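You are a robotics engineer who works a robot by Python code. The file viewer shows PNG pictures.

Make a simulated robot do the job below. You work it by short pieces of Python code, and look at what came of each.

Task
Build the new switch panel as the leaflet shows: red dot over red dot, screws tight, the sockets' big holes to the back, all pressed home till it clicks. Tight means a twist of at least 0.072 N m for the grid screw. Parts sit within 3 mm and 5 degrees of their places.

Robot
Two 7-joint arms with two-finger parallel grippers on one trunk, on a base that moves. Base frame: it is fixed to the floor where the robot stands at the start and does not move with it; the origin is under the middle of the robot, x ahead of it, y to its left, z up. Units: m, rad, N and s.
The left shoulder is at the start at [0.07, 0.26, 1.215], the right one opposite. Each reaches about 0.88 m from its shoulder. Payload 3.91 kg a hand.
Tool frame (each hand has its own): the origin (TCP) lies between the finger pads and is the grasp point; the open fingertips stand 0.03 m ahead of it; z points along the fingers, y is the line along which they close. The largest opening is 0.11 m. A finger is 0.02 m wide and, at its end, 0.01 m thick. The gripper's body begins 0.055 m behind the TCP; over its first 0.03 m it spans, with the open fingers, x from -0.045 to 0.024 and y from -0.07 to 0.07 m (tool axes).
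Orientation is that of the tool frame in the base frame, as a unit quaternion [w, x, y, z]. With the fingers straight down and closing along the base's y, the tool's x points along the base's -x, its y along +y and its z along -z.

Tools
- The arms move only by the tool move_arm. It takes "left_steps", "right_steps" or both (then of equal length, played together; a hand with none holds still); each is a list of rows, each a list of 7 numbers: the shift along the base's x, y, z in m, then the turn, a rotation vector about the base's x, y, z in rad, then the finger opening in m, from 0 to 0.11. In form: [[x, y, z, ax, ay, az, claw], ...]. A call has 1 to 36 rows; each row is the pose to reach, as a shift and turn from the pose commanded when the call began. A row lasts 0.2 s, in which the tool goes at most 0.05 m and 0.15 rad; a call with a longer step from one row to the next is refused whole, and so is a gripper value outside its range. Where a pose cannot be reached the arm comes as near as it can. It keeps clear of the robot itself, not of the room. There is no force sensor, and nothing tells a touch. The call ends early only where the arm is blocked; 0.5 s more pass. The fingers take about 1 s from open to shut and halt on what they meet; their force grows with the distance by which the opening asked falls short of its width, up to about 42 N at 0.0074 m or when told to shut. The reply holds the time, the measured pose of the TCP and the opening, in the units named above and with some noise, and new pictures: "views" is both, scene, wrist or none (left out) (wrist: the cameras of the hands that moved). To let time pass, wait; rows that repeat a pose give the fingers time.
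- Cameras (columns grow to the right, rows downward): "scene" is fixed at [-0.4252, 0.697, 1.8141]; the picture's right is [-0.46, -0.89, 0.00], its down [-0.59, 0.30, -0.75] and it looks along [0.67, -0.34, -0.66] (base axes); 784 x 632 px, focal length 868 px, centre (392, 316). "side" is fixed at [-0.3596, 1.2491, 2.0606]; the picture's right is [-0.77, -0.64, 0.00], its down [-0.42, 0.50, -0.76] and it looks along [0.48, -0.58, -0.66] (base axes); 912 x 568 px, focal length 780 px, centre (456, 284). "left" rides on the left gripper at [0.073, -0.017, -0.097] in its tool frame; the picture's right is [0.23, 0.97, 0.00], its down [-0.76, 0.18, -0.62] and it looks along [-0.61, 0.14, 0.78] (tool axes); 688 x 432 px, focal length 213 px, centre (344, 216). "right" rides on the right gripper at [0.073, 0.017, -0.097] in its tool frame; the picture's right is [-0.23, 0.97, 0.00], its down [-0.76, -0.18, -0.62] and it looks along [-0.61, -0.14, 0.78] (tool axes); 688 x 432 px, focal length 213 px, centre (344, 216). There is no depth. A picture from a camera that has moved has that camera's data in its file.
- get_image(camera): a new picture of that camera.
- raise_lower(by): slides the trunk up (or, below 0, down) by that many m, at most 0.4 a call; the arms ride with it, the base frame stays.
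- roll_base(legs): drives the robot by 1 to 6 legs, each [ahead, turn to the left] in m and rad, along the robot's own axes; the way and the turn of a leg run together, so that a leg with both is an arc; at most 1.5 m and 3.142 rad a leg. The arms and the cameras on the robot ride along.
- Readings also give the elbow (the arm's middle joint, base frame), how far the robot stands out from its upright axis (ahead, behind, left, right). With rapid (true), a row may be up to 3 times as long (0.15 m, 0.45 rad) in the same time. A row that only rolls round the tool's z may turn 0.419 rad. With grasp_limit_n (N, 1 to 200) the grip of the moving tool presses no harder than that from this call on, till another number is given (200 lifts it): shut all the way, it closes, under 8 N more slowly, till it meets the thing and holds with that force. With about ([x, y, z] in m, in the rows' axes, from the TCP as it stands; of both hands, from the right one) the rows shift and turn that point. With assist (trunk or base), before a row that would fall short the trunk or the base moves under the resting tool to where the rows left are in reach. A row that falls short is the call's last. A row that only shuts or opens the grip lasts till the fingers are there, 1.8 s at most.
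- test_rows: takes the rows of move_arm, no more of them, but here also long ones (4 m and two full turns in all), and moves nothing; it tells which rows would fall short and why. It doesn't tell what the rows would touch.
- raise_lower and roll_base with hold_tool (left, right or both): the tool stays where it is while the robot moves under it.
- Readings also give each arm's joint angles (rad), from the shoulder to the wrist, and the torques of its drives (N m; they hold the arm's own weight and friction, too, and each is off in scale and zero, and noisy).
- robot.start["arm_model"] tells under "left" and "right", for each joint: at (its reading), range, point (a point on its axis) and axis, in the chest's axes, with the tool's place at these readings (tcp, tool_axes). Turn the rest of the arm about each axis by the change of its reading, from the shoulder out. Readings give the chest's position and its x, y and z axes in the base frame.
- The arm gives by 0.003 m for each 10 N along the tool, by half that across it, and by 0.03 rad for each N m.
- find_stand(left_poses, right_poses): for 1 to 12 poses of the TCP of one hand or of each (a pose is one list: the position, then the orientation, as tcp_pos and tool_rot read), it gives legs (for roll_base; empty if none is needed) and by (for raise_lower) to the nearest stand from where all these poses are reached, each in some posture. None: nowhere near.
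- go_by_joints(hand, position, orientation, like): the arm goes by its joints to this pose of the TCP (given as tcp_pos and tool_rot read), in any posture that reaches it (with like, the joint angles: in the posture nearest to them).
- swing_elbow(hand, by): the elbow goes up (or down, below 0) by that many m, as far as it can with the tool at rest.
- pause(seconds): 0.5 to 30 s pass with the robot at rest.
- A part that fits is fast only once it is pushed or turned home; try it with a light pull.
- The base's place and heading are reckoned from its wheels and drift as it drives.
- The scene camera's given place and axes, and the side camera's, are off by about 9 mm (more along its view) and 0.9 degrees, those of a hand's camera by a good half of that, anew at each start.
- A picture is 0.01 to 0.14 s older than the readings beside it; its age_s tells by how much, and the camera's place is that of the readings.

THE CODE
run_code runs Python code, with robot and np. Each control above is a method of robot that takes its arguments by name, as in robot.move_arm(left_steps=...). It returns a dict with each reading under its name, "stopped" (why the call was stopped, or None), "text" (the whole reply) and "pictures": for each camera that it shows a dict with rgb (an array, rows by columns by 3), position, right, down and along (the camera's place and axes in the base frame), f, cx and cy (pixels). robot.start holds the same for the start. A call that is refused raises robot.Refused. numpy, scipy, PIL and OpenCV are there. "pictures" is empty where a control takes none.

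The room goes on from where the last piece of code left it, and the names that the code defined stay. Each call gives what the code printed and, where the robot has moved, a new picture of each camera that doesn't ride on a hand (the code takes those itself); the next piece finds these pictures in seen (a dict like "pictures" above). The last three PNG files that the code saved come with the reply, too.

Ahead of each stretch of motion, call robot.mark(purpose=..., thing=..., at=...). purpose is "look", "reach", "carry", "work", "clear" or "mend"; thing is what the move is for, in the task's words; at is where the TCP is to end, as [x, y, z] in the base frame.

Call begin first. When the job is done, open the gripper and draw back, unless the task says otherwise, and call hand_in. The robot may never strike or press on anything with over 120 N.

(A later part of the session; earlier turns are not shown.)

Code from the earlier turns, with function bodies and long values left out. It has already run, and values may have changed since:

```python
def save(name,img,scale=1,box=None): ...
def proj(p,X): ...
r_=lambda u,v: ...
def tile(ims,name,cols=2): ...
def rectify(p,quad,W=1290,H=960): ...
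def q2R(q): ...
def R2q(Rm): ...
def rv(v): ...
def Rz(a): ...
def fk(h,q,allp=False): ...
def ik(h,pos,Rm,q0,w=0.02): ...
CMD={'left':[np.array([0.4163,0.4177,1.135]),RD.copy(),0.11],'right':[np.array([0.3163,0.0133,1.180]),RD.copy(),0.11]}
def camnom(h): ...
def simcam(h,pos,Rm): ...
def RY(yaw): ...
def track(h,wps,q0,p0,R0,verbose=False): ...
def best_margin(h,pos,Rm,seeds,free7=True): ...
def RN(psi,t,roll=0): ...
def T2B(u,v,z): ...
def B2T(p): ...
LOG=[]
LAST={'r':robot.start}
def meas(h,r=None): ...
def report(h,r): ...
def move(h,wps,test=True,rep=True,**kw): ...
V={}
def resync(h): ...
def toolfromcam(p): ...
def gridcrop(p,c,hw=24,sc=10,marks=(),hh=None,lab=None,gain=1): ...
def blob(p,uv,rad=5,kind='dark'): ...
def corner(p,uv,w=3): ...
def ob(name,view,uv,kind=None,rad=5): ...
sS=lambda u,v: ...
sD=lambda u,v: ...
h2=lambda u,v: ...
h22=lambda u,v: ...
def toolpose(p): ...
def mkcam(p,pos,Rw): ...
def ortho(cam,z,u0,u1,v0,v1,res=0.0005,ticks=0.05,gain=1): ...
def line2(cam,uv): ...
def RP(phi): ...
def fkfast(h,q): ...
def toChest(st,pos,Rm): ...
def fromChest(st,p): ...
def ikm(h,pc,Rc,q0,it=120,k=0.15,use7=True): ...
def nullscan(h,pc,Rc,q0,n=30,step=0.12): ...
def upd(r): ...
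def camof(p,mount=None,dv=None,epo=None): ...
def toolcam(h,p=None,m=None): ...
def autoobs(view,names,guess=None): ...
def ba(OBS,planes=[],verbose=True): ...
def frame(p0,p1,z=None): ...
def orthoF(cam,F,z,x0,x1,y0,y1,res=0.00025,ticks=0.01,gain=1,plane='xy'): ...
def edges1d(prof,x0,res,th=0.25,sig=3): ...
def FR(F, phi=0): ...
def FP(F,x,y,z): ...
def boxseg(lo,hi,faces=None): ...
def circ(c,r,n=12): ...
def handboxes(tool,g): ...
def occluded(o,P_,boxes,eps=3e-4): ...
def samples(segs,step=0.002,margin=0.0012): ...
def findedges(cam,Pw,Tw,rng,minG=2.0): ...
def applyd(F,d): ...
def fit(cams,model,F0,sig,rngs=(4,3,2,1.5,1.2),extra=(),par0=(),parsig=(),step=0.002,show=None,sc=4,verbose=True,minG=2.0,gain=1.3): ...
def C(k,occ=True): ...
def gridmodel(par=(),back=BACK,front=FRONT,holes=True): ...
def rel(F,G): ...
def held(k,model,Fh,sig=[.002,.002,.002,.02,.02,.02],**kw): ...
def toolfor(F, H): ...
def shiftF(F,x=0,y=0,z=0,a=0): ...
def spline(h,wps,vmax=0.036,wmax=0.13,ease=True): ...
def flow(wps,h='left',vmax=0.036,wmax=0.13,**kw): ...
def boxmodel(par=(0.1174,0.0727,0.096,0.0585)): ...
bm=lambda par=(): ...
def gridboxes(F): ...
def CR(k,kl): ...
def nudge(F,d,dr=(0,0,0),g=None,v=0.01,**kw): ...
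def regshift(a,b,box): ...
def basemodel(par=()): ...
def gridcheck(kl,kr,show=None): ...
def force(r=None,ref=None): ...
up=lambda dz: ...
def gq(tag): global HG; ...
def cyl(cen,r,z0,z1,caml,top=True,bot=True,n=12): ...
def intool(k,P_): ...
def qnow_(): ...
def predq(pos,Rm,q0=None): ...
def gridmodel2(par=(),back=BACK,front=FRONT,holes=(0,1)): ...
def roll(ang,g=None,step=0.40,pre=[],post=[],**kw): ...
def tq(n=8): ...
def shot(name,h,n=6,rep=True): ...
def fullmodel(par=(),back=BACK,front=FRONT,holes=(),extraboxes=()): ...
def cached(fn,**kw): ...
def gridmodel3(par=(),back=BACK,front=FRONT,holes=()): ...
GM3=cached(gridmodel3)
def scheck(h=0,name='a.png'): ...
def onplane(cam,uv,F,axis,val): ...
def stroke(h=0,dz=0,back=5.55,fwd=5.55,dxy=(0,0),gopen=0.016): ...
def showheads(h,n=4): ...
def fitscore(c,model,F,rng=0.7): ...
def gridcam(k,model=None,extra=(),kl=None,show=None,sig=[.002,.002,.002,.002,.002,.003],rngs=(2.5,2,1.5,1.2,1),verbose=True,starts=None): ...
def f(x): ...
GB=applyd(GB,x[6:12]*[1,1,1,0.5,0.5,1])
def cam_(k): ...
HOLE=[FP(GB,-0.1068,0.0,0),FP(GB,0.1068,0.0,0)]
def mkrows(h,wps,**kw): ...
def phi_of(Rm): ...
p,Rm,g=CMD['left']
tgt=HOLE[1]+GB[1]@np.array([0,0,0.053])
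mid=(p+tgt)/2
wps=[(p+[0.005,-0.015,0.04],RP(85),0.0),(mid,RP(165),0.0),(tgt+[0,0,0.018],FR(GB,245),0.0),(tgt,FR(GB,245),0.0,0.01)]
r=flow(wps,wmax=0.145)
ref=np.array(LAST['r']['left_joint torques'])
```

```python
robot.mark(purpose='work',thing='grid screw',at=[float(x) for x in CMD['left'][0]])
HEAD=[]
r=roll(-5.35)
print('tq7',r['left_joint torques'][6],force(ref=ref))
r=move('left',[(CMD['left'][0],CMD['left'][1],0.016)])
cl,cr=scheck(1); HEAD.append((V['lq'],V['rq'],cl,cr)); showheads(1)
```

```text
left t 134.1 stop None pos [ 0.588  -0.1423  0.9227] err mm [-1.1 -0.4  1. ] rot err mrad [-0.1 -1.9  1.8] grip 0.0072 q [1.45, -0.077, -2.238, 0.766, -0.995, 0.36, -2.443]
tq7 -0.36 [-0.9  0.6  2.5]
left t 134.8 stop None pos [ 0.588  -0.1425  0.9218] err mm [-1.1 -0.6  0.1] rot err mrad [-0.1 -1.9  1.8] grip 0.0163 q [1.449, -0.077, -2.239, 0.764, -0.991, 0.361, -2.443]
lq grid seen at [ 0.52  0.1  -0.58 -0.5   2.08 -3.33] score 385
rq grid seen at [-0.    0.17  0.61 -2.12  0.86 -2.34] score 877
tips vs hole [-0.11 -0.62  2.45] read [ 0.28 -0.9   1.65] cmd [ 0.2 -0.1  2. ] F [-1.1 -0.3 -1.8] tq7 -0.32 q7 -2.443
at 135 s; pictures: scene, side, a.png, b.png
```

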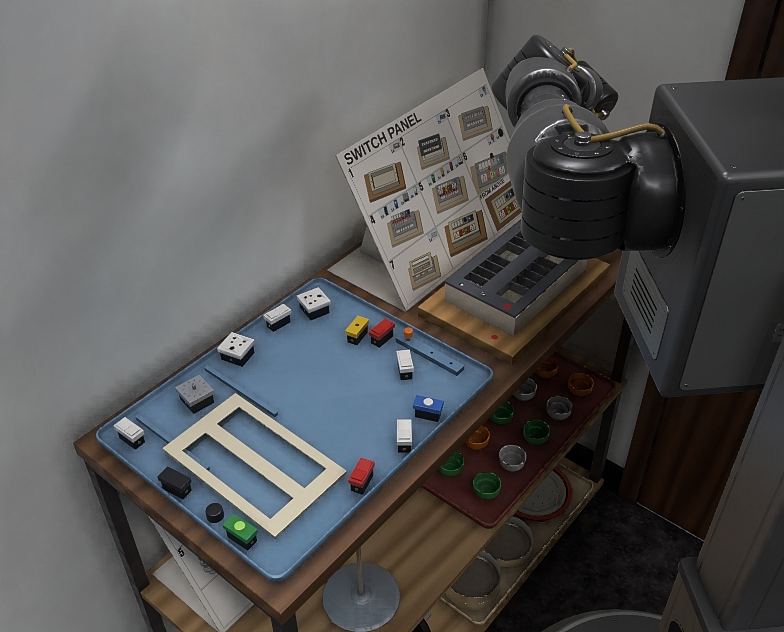

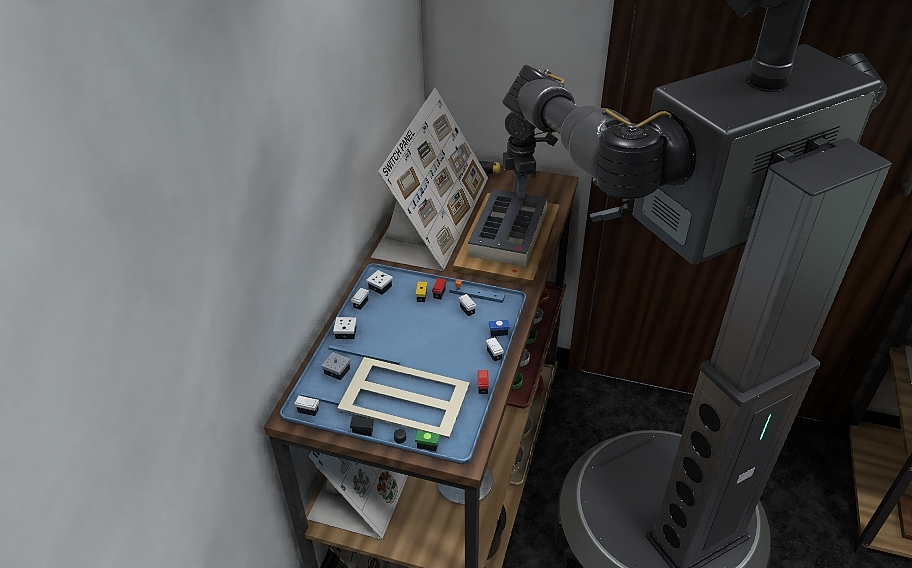

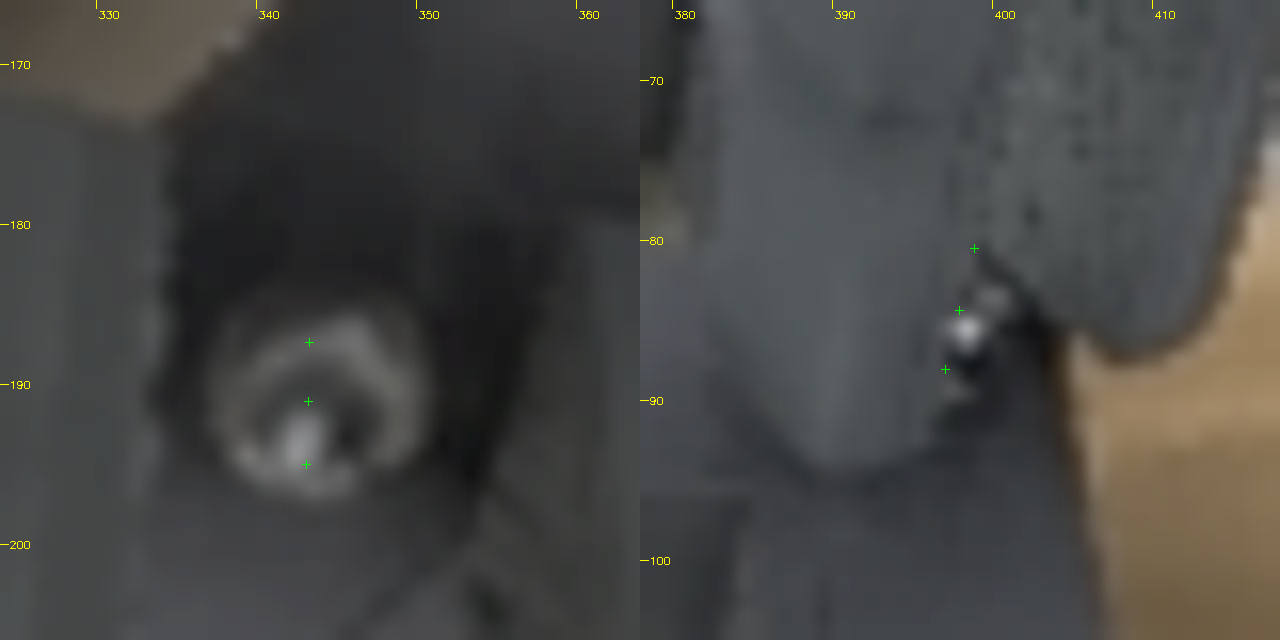

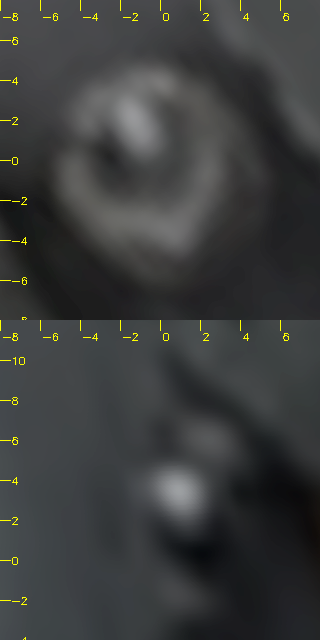

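```python
print('elbow',B2T(LAST['r']['left_elbow']))
stroke(1,-0.6,back=5.25,fwd=5.35)
print('elbow',B2T(LAST['r']['left_elbow']))
```

```text
elbow [0.1526 0.4232 1.2919]
left t 141.8 stop None pos [ 0.5884 -0.142   0.9214] err mm [-0.7 -0.1  0.3] rot err mrad [-1.3 -4.5 -3. ] grip 0.0079 q [1.464, -0.072, -2.257, 0.794, -0.976, 0.367, -2.522]
tq7 -0.39
left t 142.8 stop None pos [ 0.5878 -0.1417  0.9202] err mm [-1.3  0.2 -0.9] rot err mrad [-1.3 -4.5  3.3] grip 0.016 q [1.463, -0.072, -2.253, 0.794, -0.977, 0.363, -2.517]
lq grid seen at [ 1.55  0.17 -0.68 -0.24  1.99 -1.47] score 472
rq grid seen at [-0.    0.11  0.59 -2.29  1.17 -1.95] score 889
tips vs hole [-1.12 -0.56  1.66] read [ 0.31 -0.62  0.77] cmd [ 0.2 -0.1  1.4] F [-0.4 -0.3 -1.1] tq7 -0.37 q7 -2.517
elbow [0.1494 0.4275 1.2936]
at 143 s; pictures: scene, side, a.png, b.png
```

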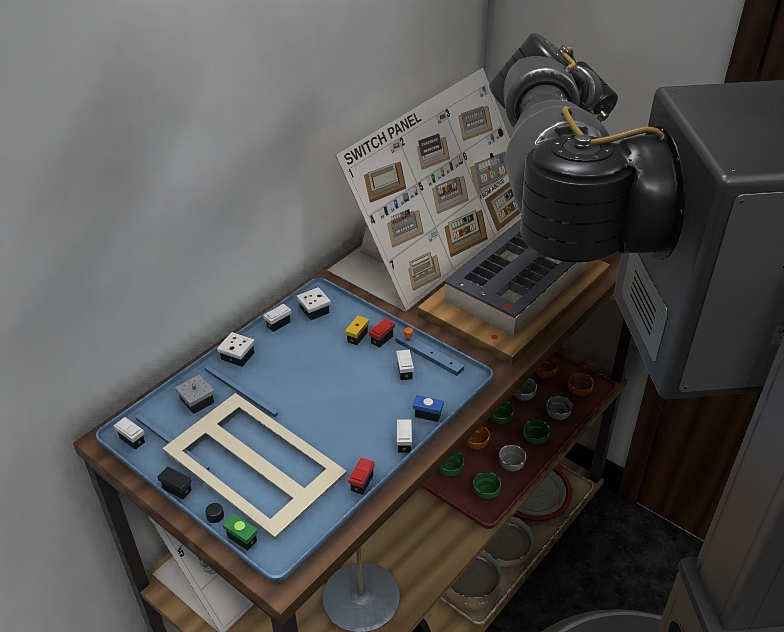

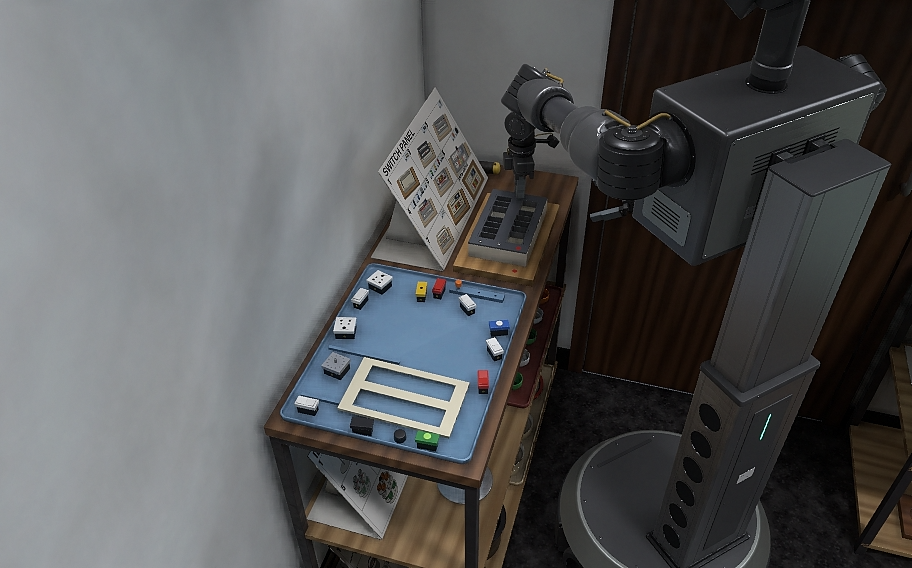

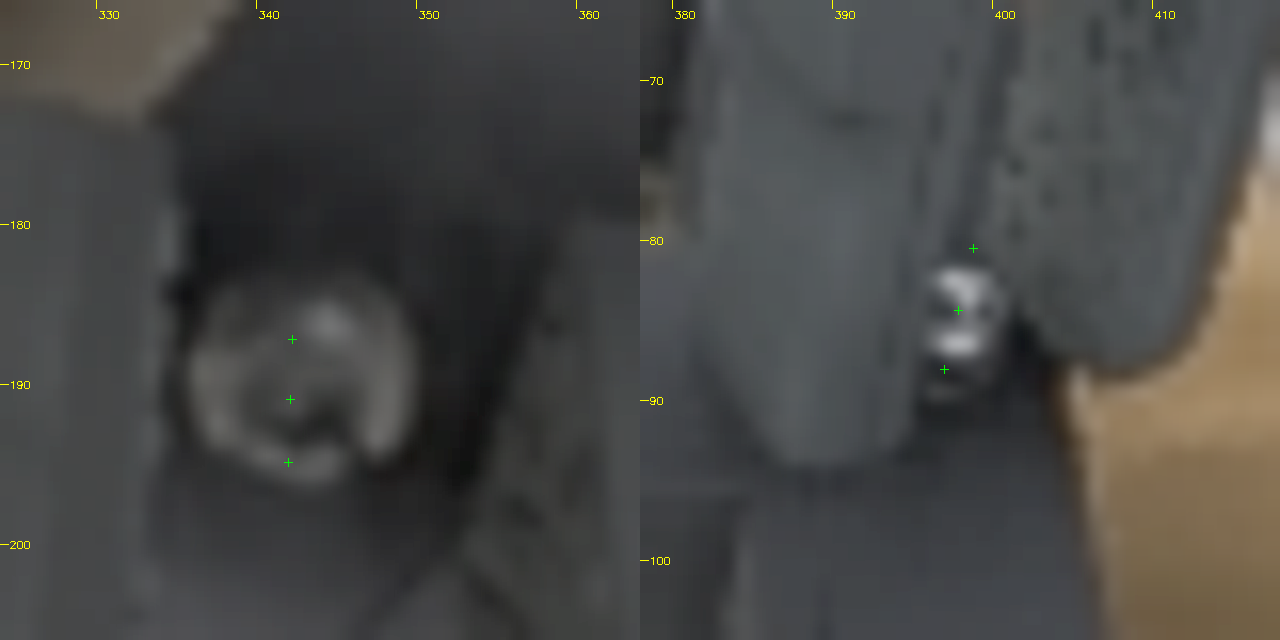

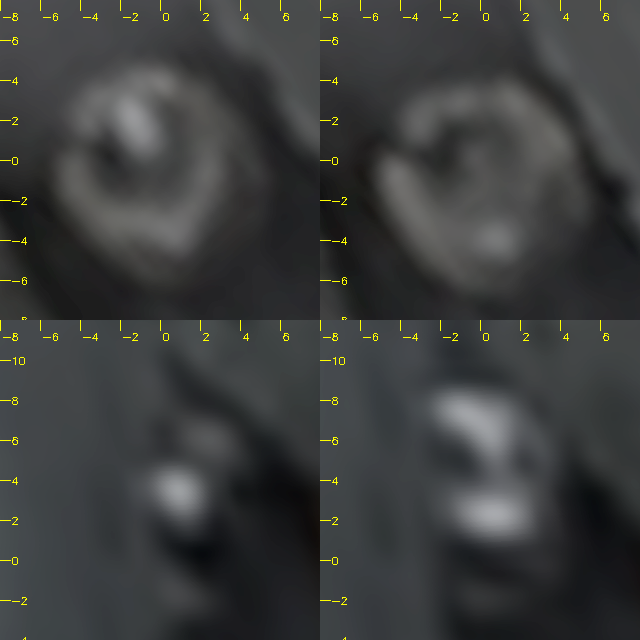

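```python
stroke(1,-0.6,back=5.35,fwd=5.45,dxy=(0.2,0.2))
```

```text
left t 149.7 stop None pos [ 0.5902 -0.1422  0.9198] err mm [ 0.9 -0.2 -0.7] rot err mrad [-2.4  3.8 -4.4] grip 0.0077 q [1.463, -0.082, -2.288, 0.78, -0.955, 0.396, -2.613]
tq7 -0.38
left t 150.7 stop None pos [ 0.5889 -0.1417  0.9199] err mm [-0.4  0.3 -0.6] rot err mrad [-3.1  5.7 -1.9] grip 0.0156 q [1.463, -0.084, -2.288, 0.775, -0.956, 0.401, -2.613]
lq grid seen at [ 1.13  0.61 -0.35  0.44  2.58 -2.82] score 539
rq grid seen at [ 0.03  0.17  0.59 -2.62  1.33 -1.91] score 906
tips vs hole [-0.06  0.35  1.12] read [1.04 0.78 0.49] cmd [0.4 0.1 0.8] F [-0.7 -0.3 -1. ] tq7 -0.29 q7 -2.613
at 151 s; pictures: scene, side, a.png, b.png
```

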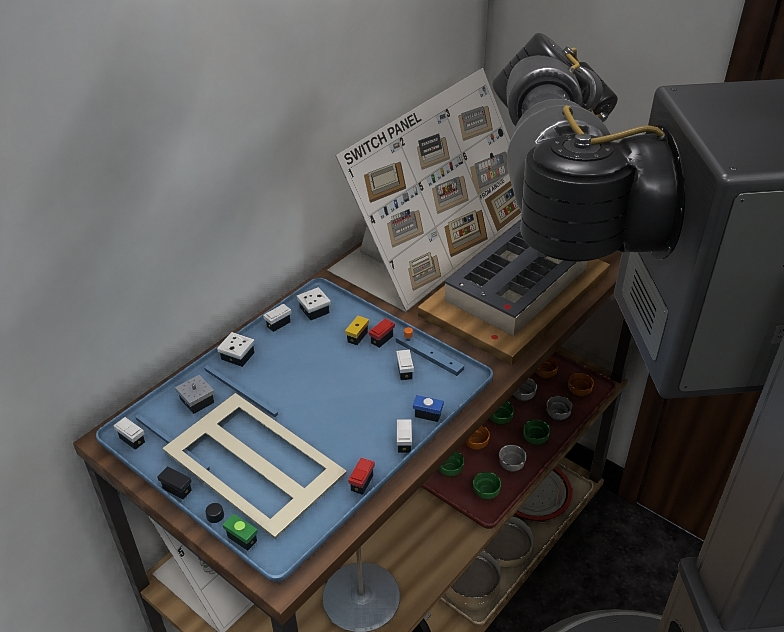

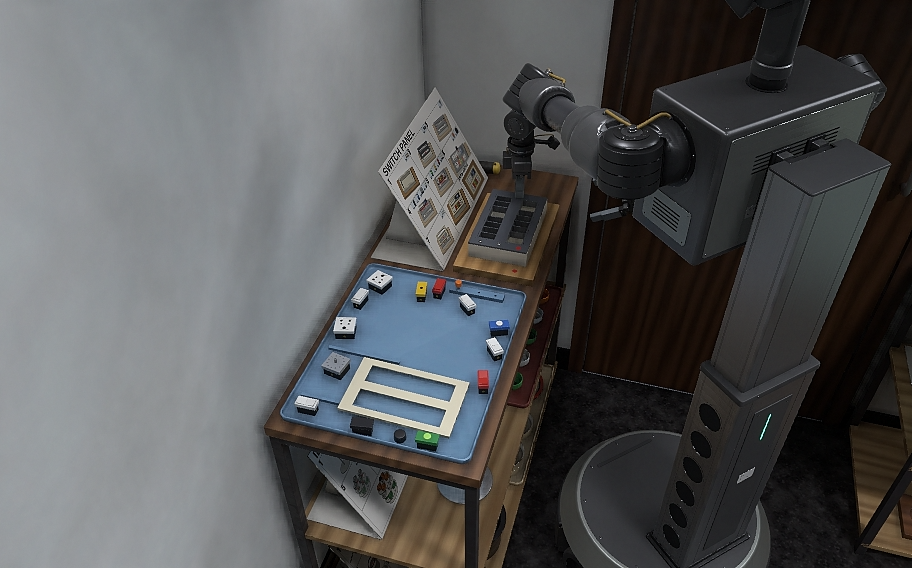

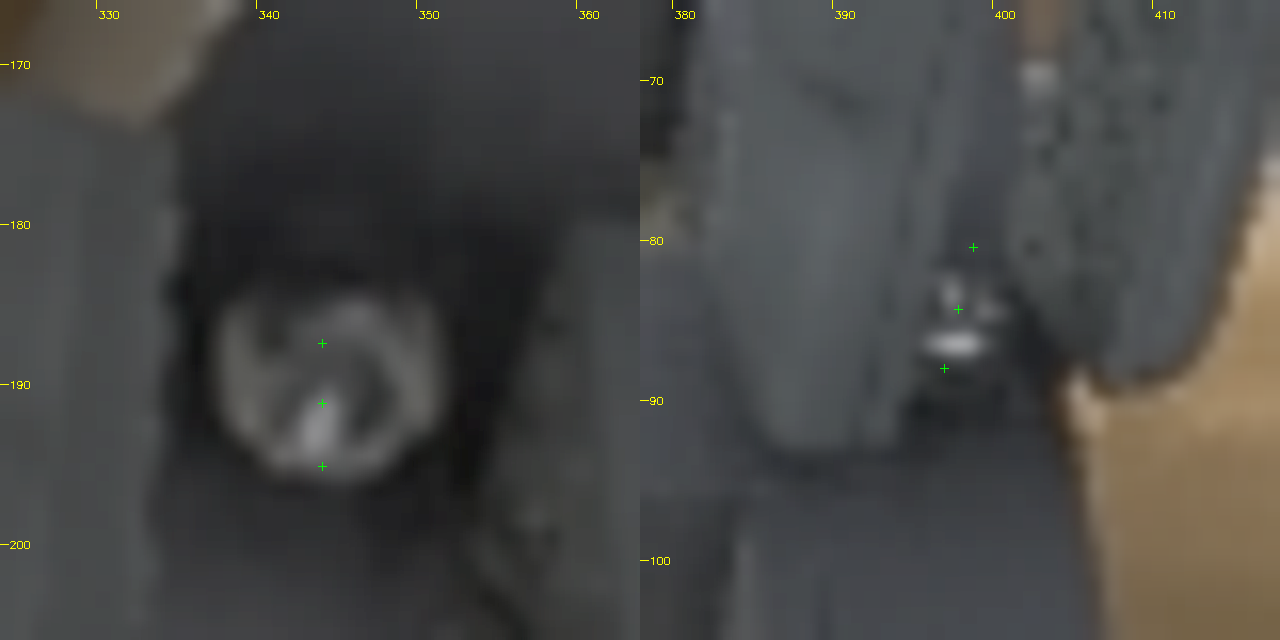

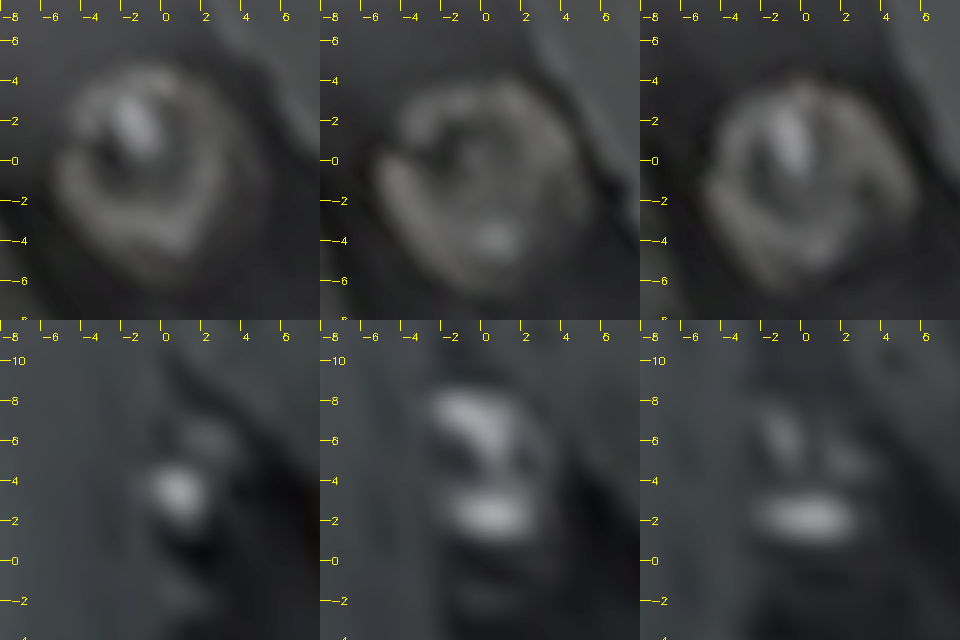

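```python
stroke(1,-0.3,back=5.45,fwd=5.5)
```

```text
left t 157.8 stop None pos [ 0.5892 -0.1425  0.9197] err mm [-0.1 -0.5 -0.5] rot err mrad [-1.7 -4.3 -3.1] grip 0.0075 q [1.468, -0.075, -2.283, 0.798, -0.953, 0.38, -2.655]
tq7 -0.36
left t 158.7 stop None pos [ 0.5885 -0.1421  0.9202] err mm [-0.8 -0.1 -0. ] rot err mrad [-1.7  2.   1.3] grip 0.0163 q [1.464, -0.08, -2.286, 0.784, -0.956, 0.394, -2.656]
lq grid seen at [ 1.14 -0.2  -0.32  0.15  3.59 -1.96] score 561
rq grid seen at [ 0.01  0.13  0.57 -2.34  1.18 -2.08] score 895
tips vs hole [-0.72 -0.03  0.76] read [ 0.42 -0.31  0.06] cmd [0.4 0.1 0.5] F [-0.6 -0.3 -1.8] tq7 -0.36 q7 -2.656
at 159 s; pictures: scene, side, a.png, b.png
```

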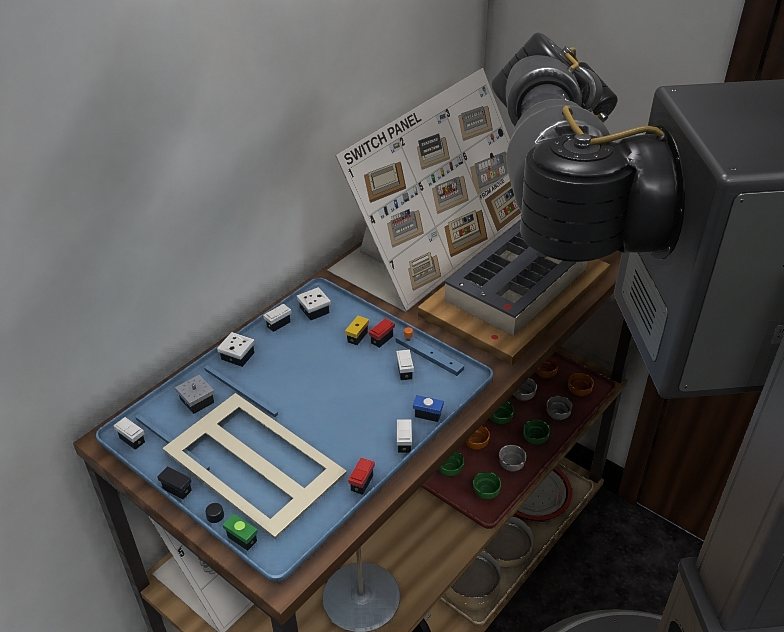

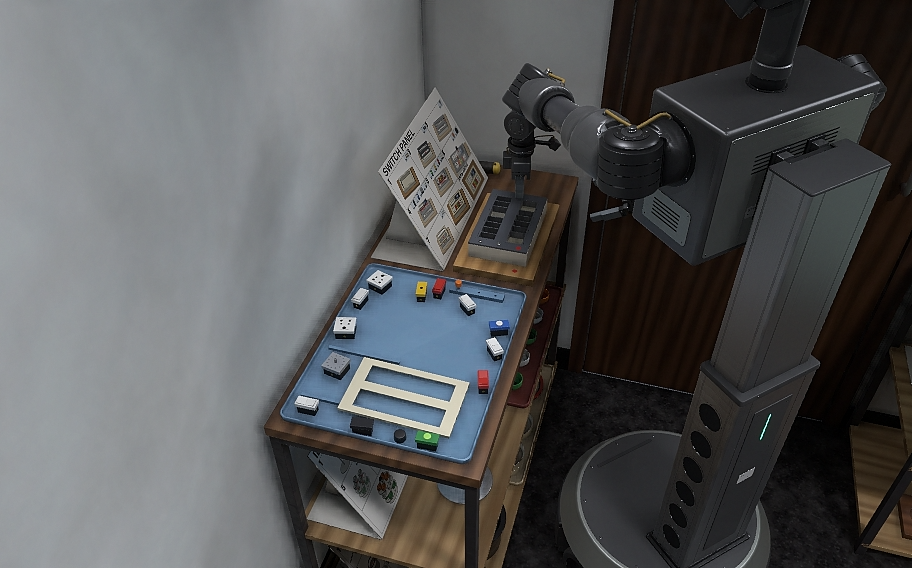

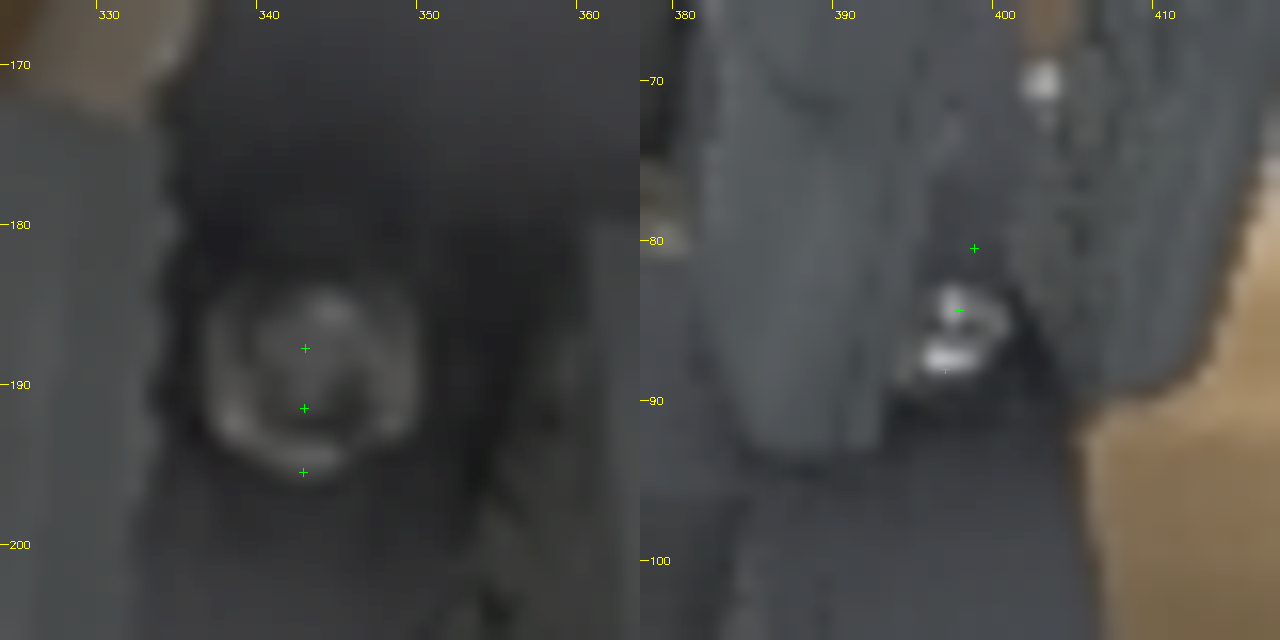

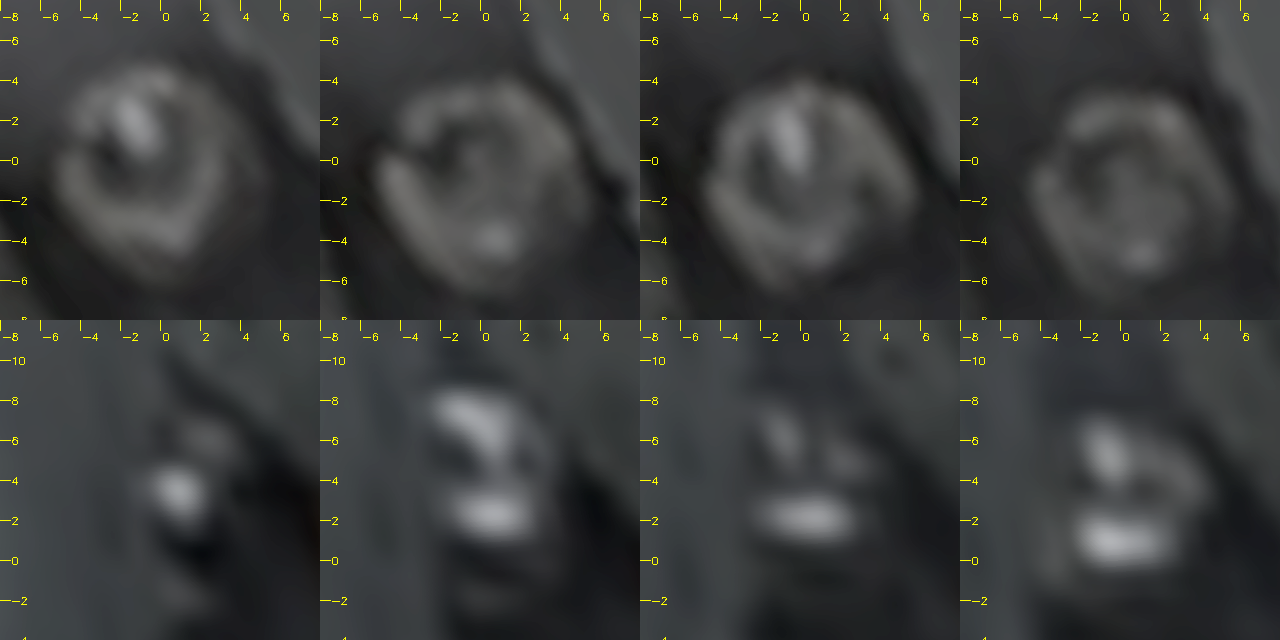

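```python
stroke(1,-0.2,back=5.5,fwd=5.5)
```

```text
left t 165.9 stop None pos [ 0.5896 -0.1424  0.9195] err mm [ 0.3 -0.4 -0.5] rot err mrad [-0.5  4.5  1.3] grip 0.0073 q [1.457, -0.084, -2.274, 0.766, -0.97, 0.394, -2.676]
tq7 -0.39
left t 166.6 stop None pos [ 0.5898 -0.1428  0.9202] err mm [ 0.5 -0.8  0.2] rot err mrad [ 1.4  5.2 -1.2] grip 0.0154 q [1.459, -0.084, -2.276, 0.764, -0.972, 0.396, -2.676]
lq grid seen at [ 1.62  0.42  0.32  1.14  2.87 -0.44] score 571
rq grid seen at [-0.01  0.22  0.54 -2.35  1.05 -1.88] score 896
tips vs hole [-0.2   0.38  0.97] read [1.48 0.84 0.99] cmd [0.4 0.1 0.3] F [-1.2 -0.4 -0.9] tq7 -0.3 q7 -2.676
at 167 s; pictures: scene, side, a.png, b.png
```

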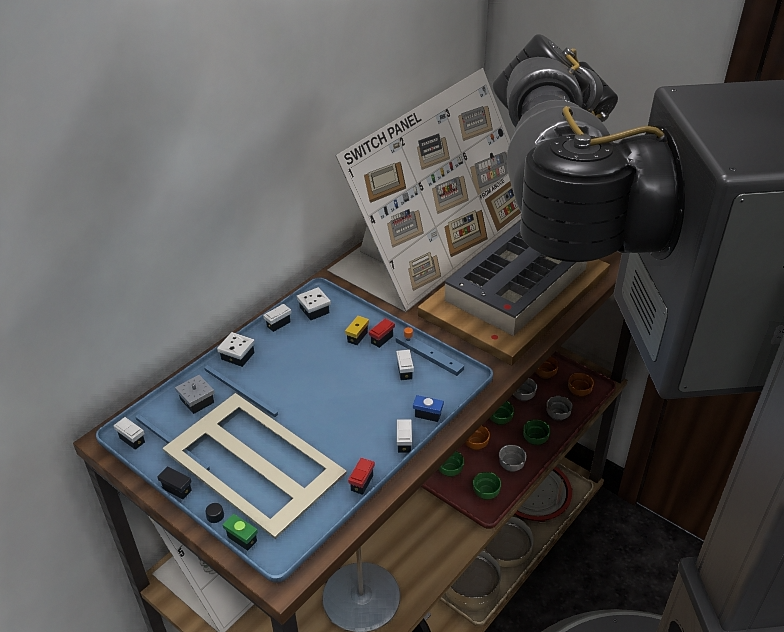

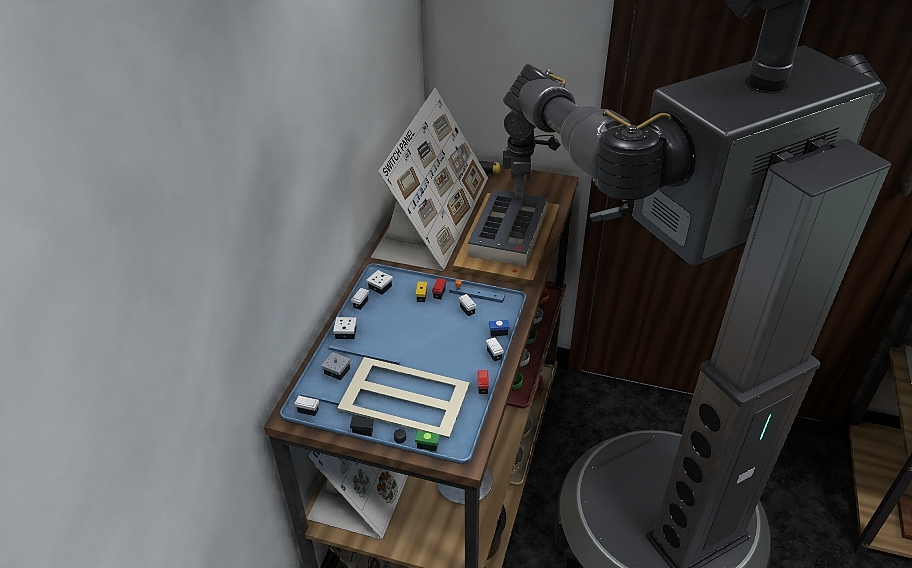

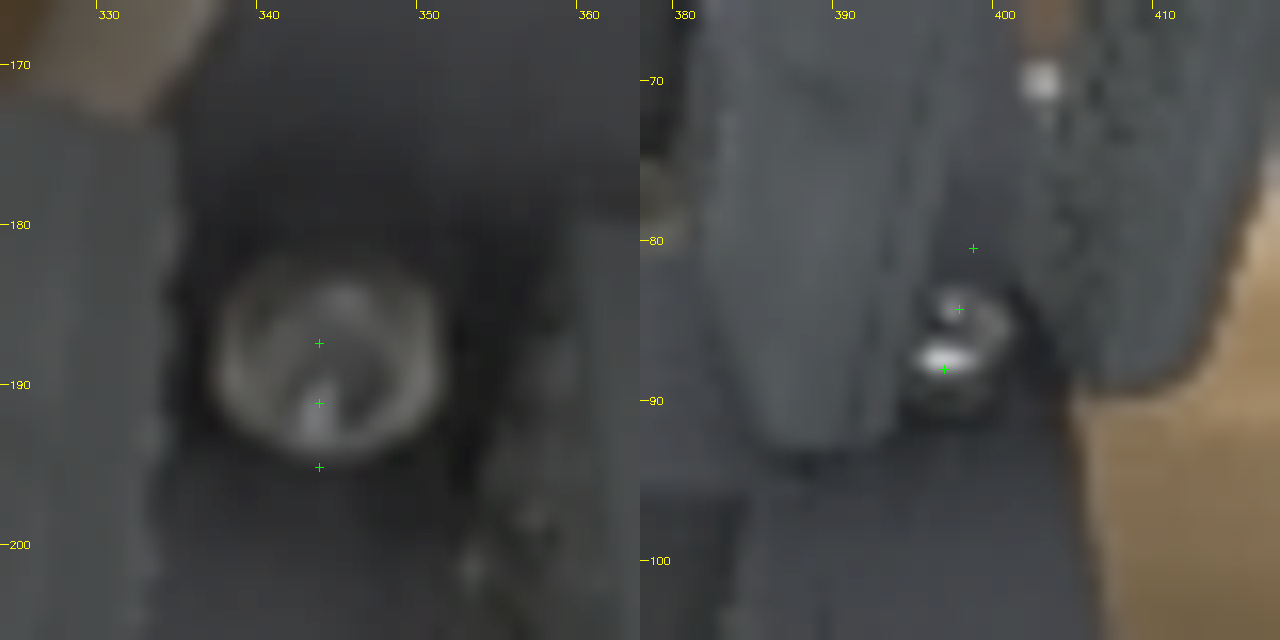

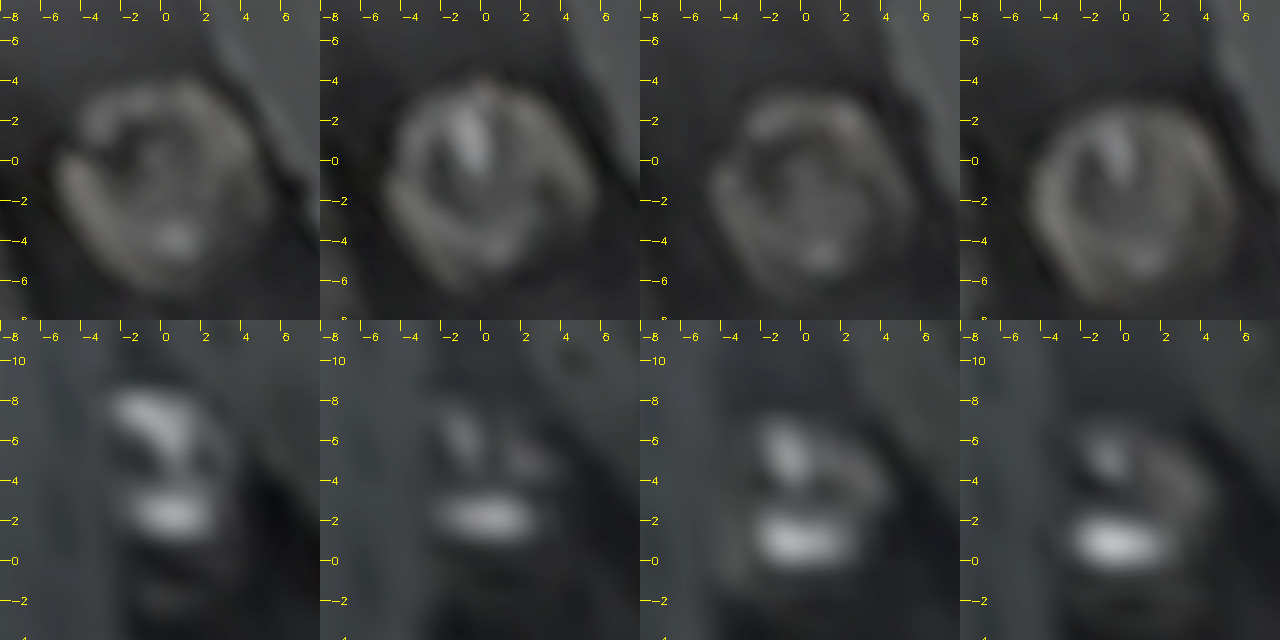

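```python
r=robot.get_image(camera='left'); print({k:v for k,v in r.items() if k not in('pictures',)})
```

```text
{'stopped': None, 'text': 'taken', 'taken': ''}
at 167 s; pictures: none, as the robot has not moved
```

```python
stroke(1,-0.5,back=2.45,fwd=2.45,dxy=(-0.1,-0.1))
```

```text
left t 170.8 stop None pos [ 0.5884 -0.1416  0.9204] err mm [-0.8  0.3  0.9] rot err mrad [-3.  -0.5 -0.6] grip 0.0074 q [1.445, -0.079, -2.243, 0.759, -0.99, 0.365, -2.697]
tq7 -0.28
left t 171.5 stop None pos [ 0.5888 -0.1412  0.9202] err mm [-0.4  0.7  0.7] rot err mrad [-3.  -0.5 -0.6] grip 0.0163 q [1.443, -0.079, -2.243, 0.754, -0.99, 0.367, -2.698]
lq grid seen at [ 0.55  0.44 -0.2   0.08  3.14 -1.58] score 565
rq grid seen at [-0.07  0.19  0.56 -2.18  1.11 -2.  ] score 891
tips vs hole [-0.33 -0.11  0.51] read [ 0.16  0.23 -0.02] cmd [ 0.3 -0.  -0.2] F [-0.7  0.1 -0.7] tq7 -0.35 q7 -2.698
at 172 s; pictures: scene, side, a.png, b.png
```

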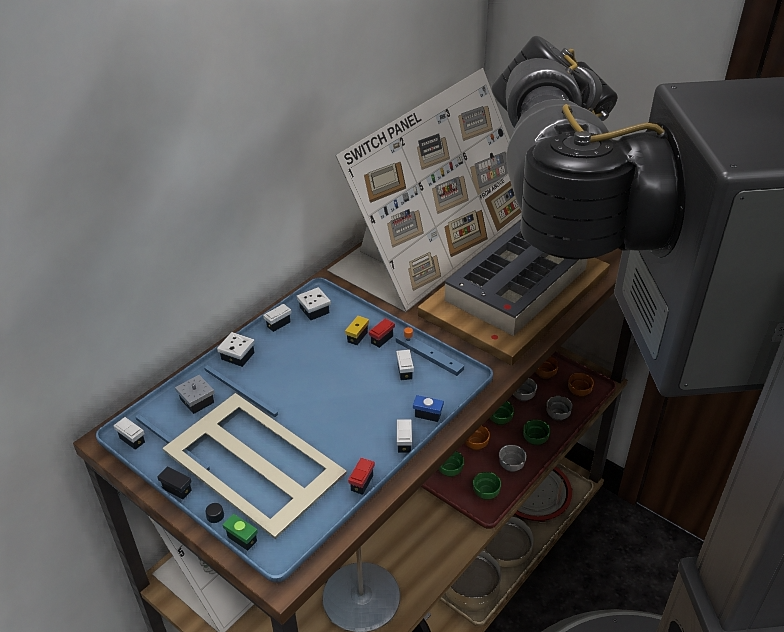

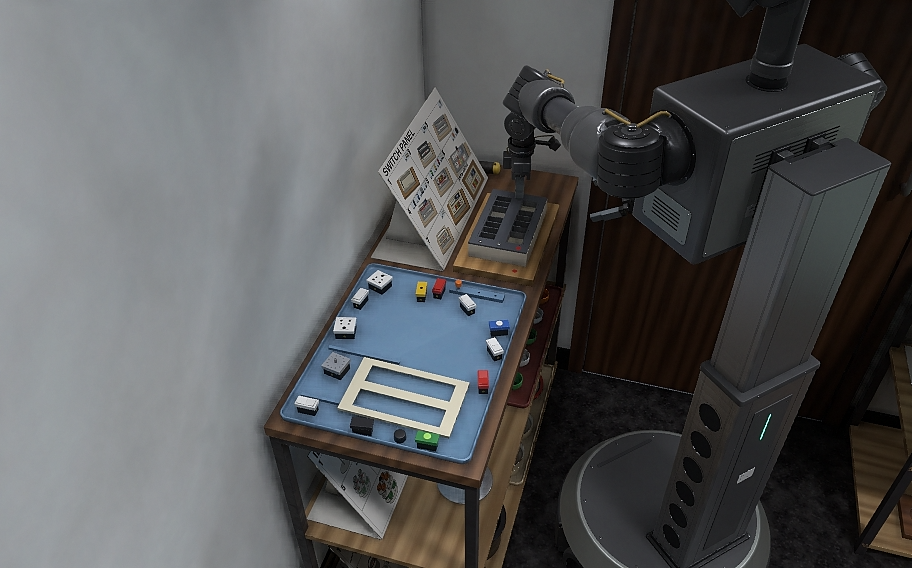

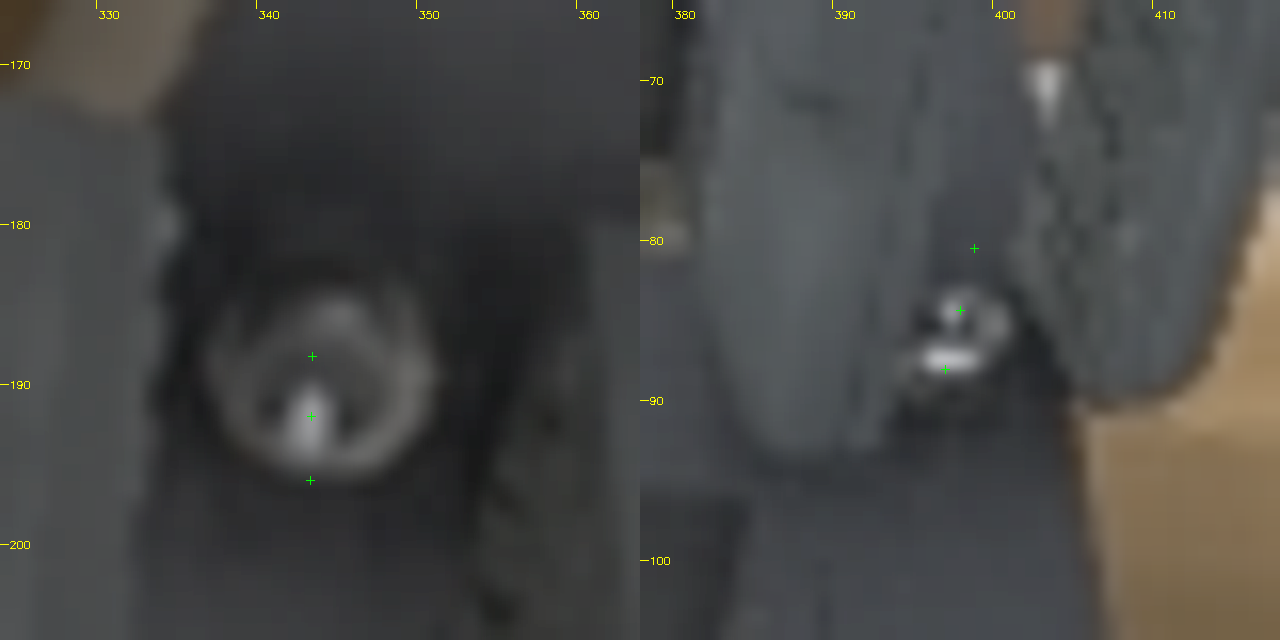

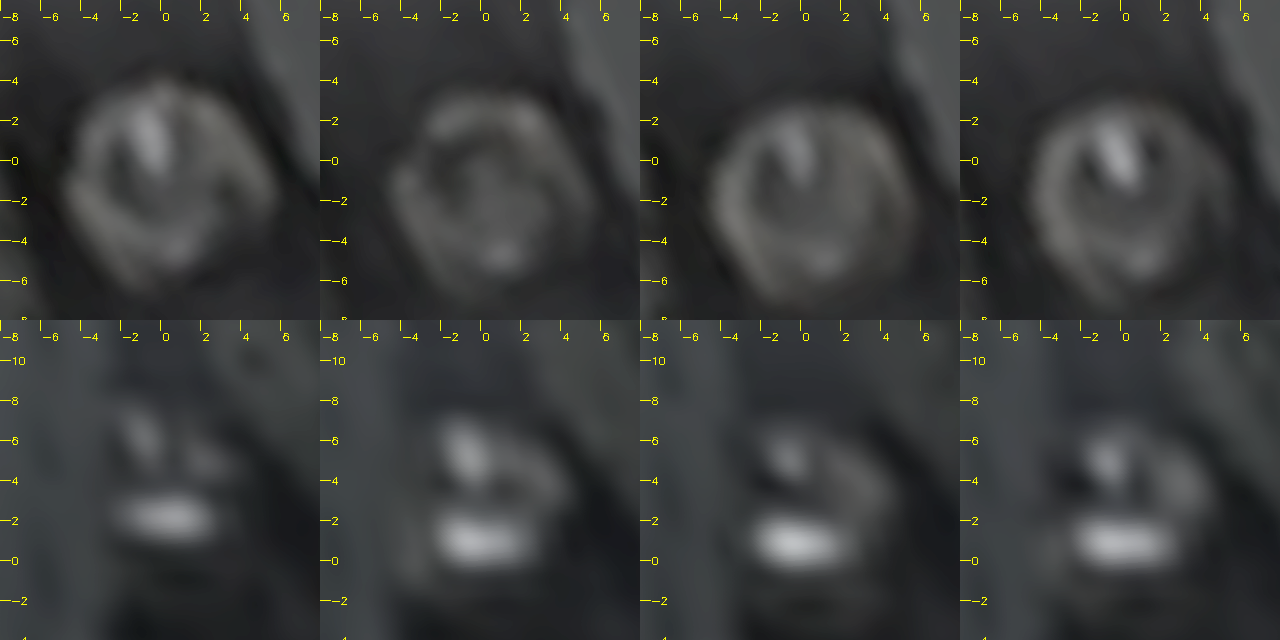

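```python
print([k for k in V if k.startswith(('lq','rq'))])
ims=[];ims2=[]
for i in (5,6,7,8,9):
    ims.append(gridcrop(V['lq%d'%i],(344,189),11,14,gain=1.6,lab='lq%d'%i))
for a,b,c,d in HEAD[-5:]:
    ims2.append(gridcrop(a,(344,189),11,14,gain=1.6))
tile(ims+ims2,'a.png',5)
print([ (r['time'],r['left_grip_width'],r['left_joint angles'][6],r['left_joint torques'][6]) for h,c,r in LOG if r['time']>90 and r['left_grip_width']<0.009])
```

```text
['lq', 'rq', 'lq1', 'rq1', 'lq2', 'rq2', 'lq3', 'rq3', 'lq4', 'rq4', 'lq5', 'rq5', 'lq6', 'rq6', 'lq7', 'rq7', 'lq8', 'rq8', 'lq9', 'rq9', 'lq10', 'lq11', 'lq12', 'rq12', 'lq13', 'rq13', 'lq14', 'rq14', 'lq15', 'rq15', 'lq16', 'rq16', 'lq17', 'rq17', 'lq18', 'rq18', 'lq19', 'rq19', 'lq20', 'rq20']
[(92.9, 0.008, -2.754, -0.37), (100.8, 0.0078, -2.747, -0.32), (105.6, 0.0079, -2.759, -0.32), (110.3, 0.0076, -2.756, -0.36), (114.9, 0.0076, -2.766, -0.44), (122.3, 0.0072, -0.239, -0.29), (123.6, 0.0072, -0.152, -0.29), (129.0, 0.0072, 2.646, -0.34), (129.9, 0.0072, 2.62, -0.29), (130.8, 0.0072, 2.602, -0.33), (134.1, 0.0072, -2.443, -0.36), (141.8, 0.0079, -2.522, -0.39), (149.7, 0.0077, -2.613, -0.38), (157.8, 0.0075, -2.655, -0.36), (165.9, 0.0073, -2.676, -0.39), (170.8, 0.0074, -2.697, -0.28)]
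at 172 s; pictures: a.png
```

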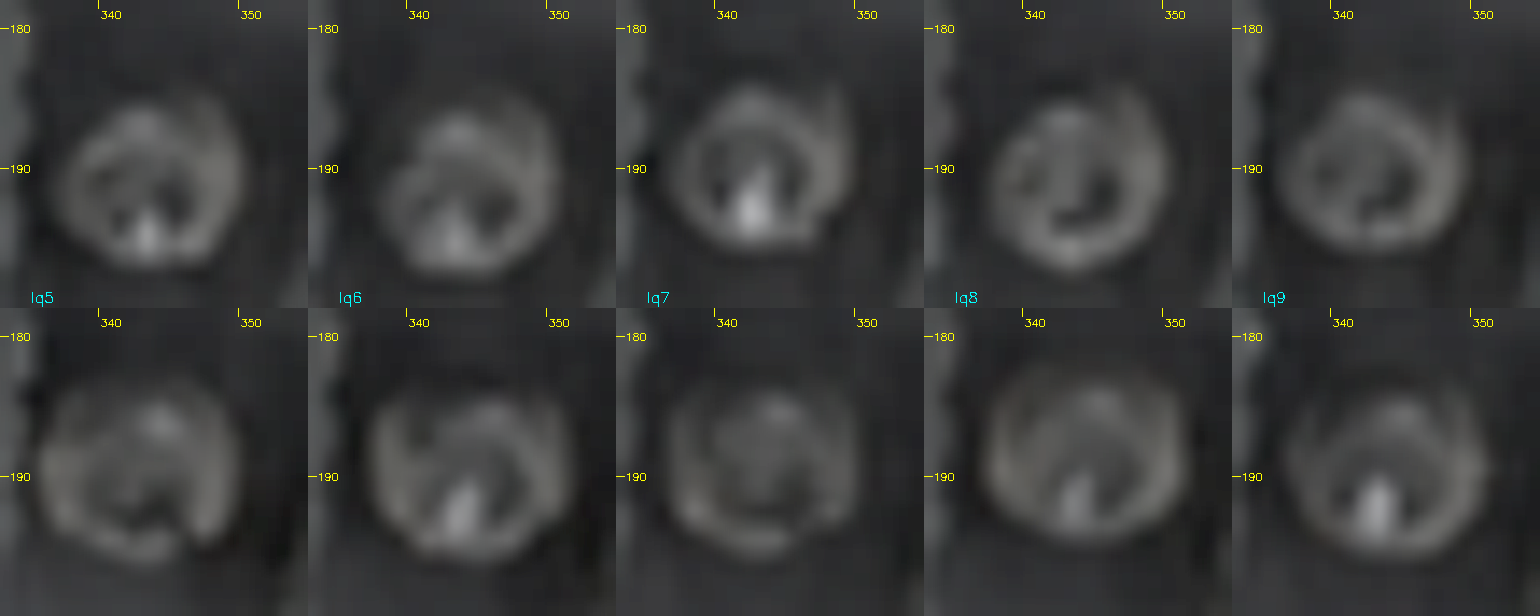

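```python
ims=[]
for k in ['lq12','lq13','lq14']:
    c=gridcam(k,model=GM3,rngs=(3,2.5,2,1.5,1.2,1),sig=[.002,.002,.002,.002,.002,.003])
    uv=proj(c,HOLE[0]+[0,0,0.002]); print(uv, GB[1].T@(c['position']-HOLE[0]))
    ims.append(gridcrop(V[k],uv,16,14,[proj(c,HOLE[0]+[0,0,z]) for z in (0,0.002,0.004)],gain=1.3,lab=k))
cr=HEAD[-1][3]
for h in (0,1):
    uv=proj(cr,HOLE[h]+[0,0,0.002]); ims.append(gridcrop(V['rq'],uv,8,28,[proj(cr,HOLE[h]+[0,0,z]) for z in (0,0.002,0.004)],gain=1.3))
tile(ims,'a.png',3)
save('b.png',V['lq'],2)
```

```text
lq12 grid seen at [ 0.5   0.33 -0.19 -0.85  1.71  0.07] score 838
[665.7592 114.6292] [ 0.1968 -0.0764  0.1519]
lq13 grid seen at [-0.44 -0.69  0.31 -0.08  1.32 -0.35] score 809
[690.8178 118.9614] [ 0.1968 -0.076   0.1397]
lq14 grid seen at [ 0.99 -0.44  0.98  0.27  3.19 -0.2 ] score 819
[705.5102 122.0691] [ 0.1973 -0.0767  0.133 ]
at 172 s; pictures: a.png, b.png
```

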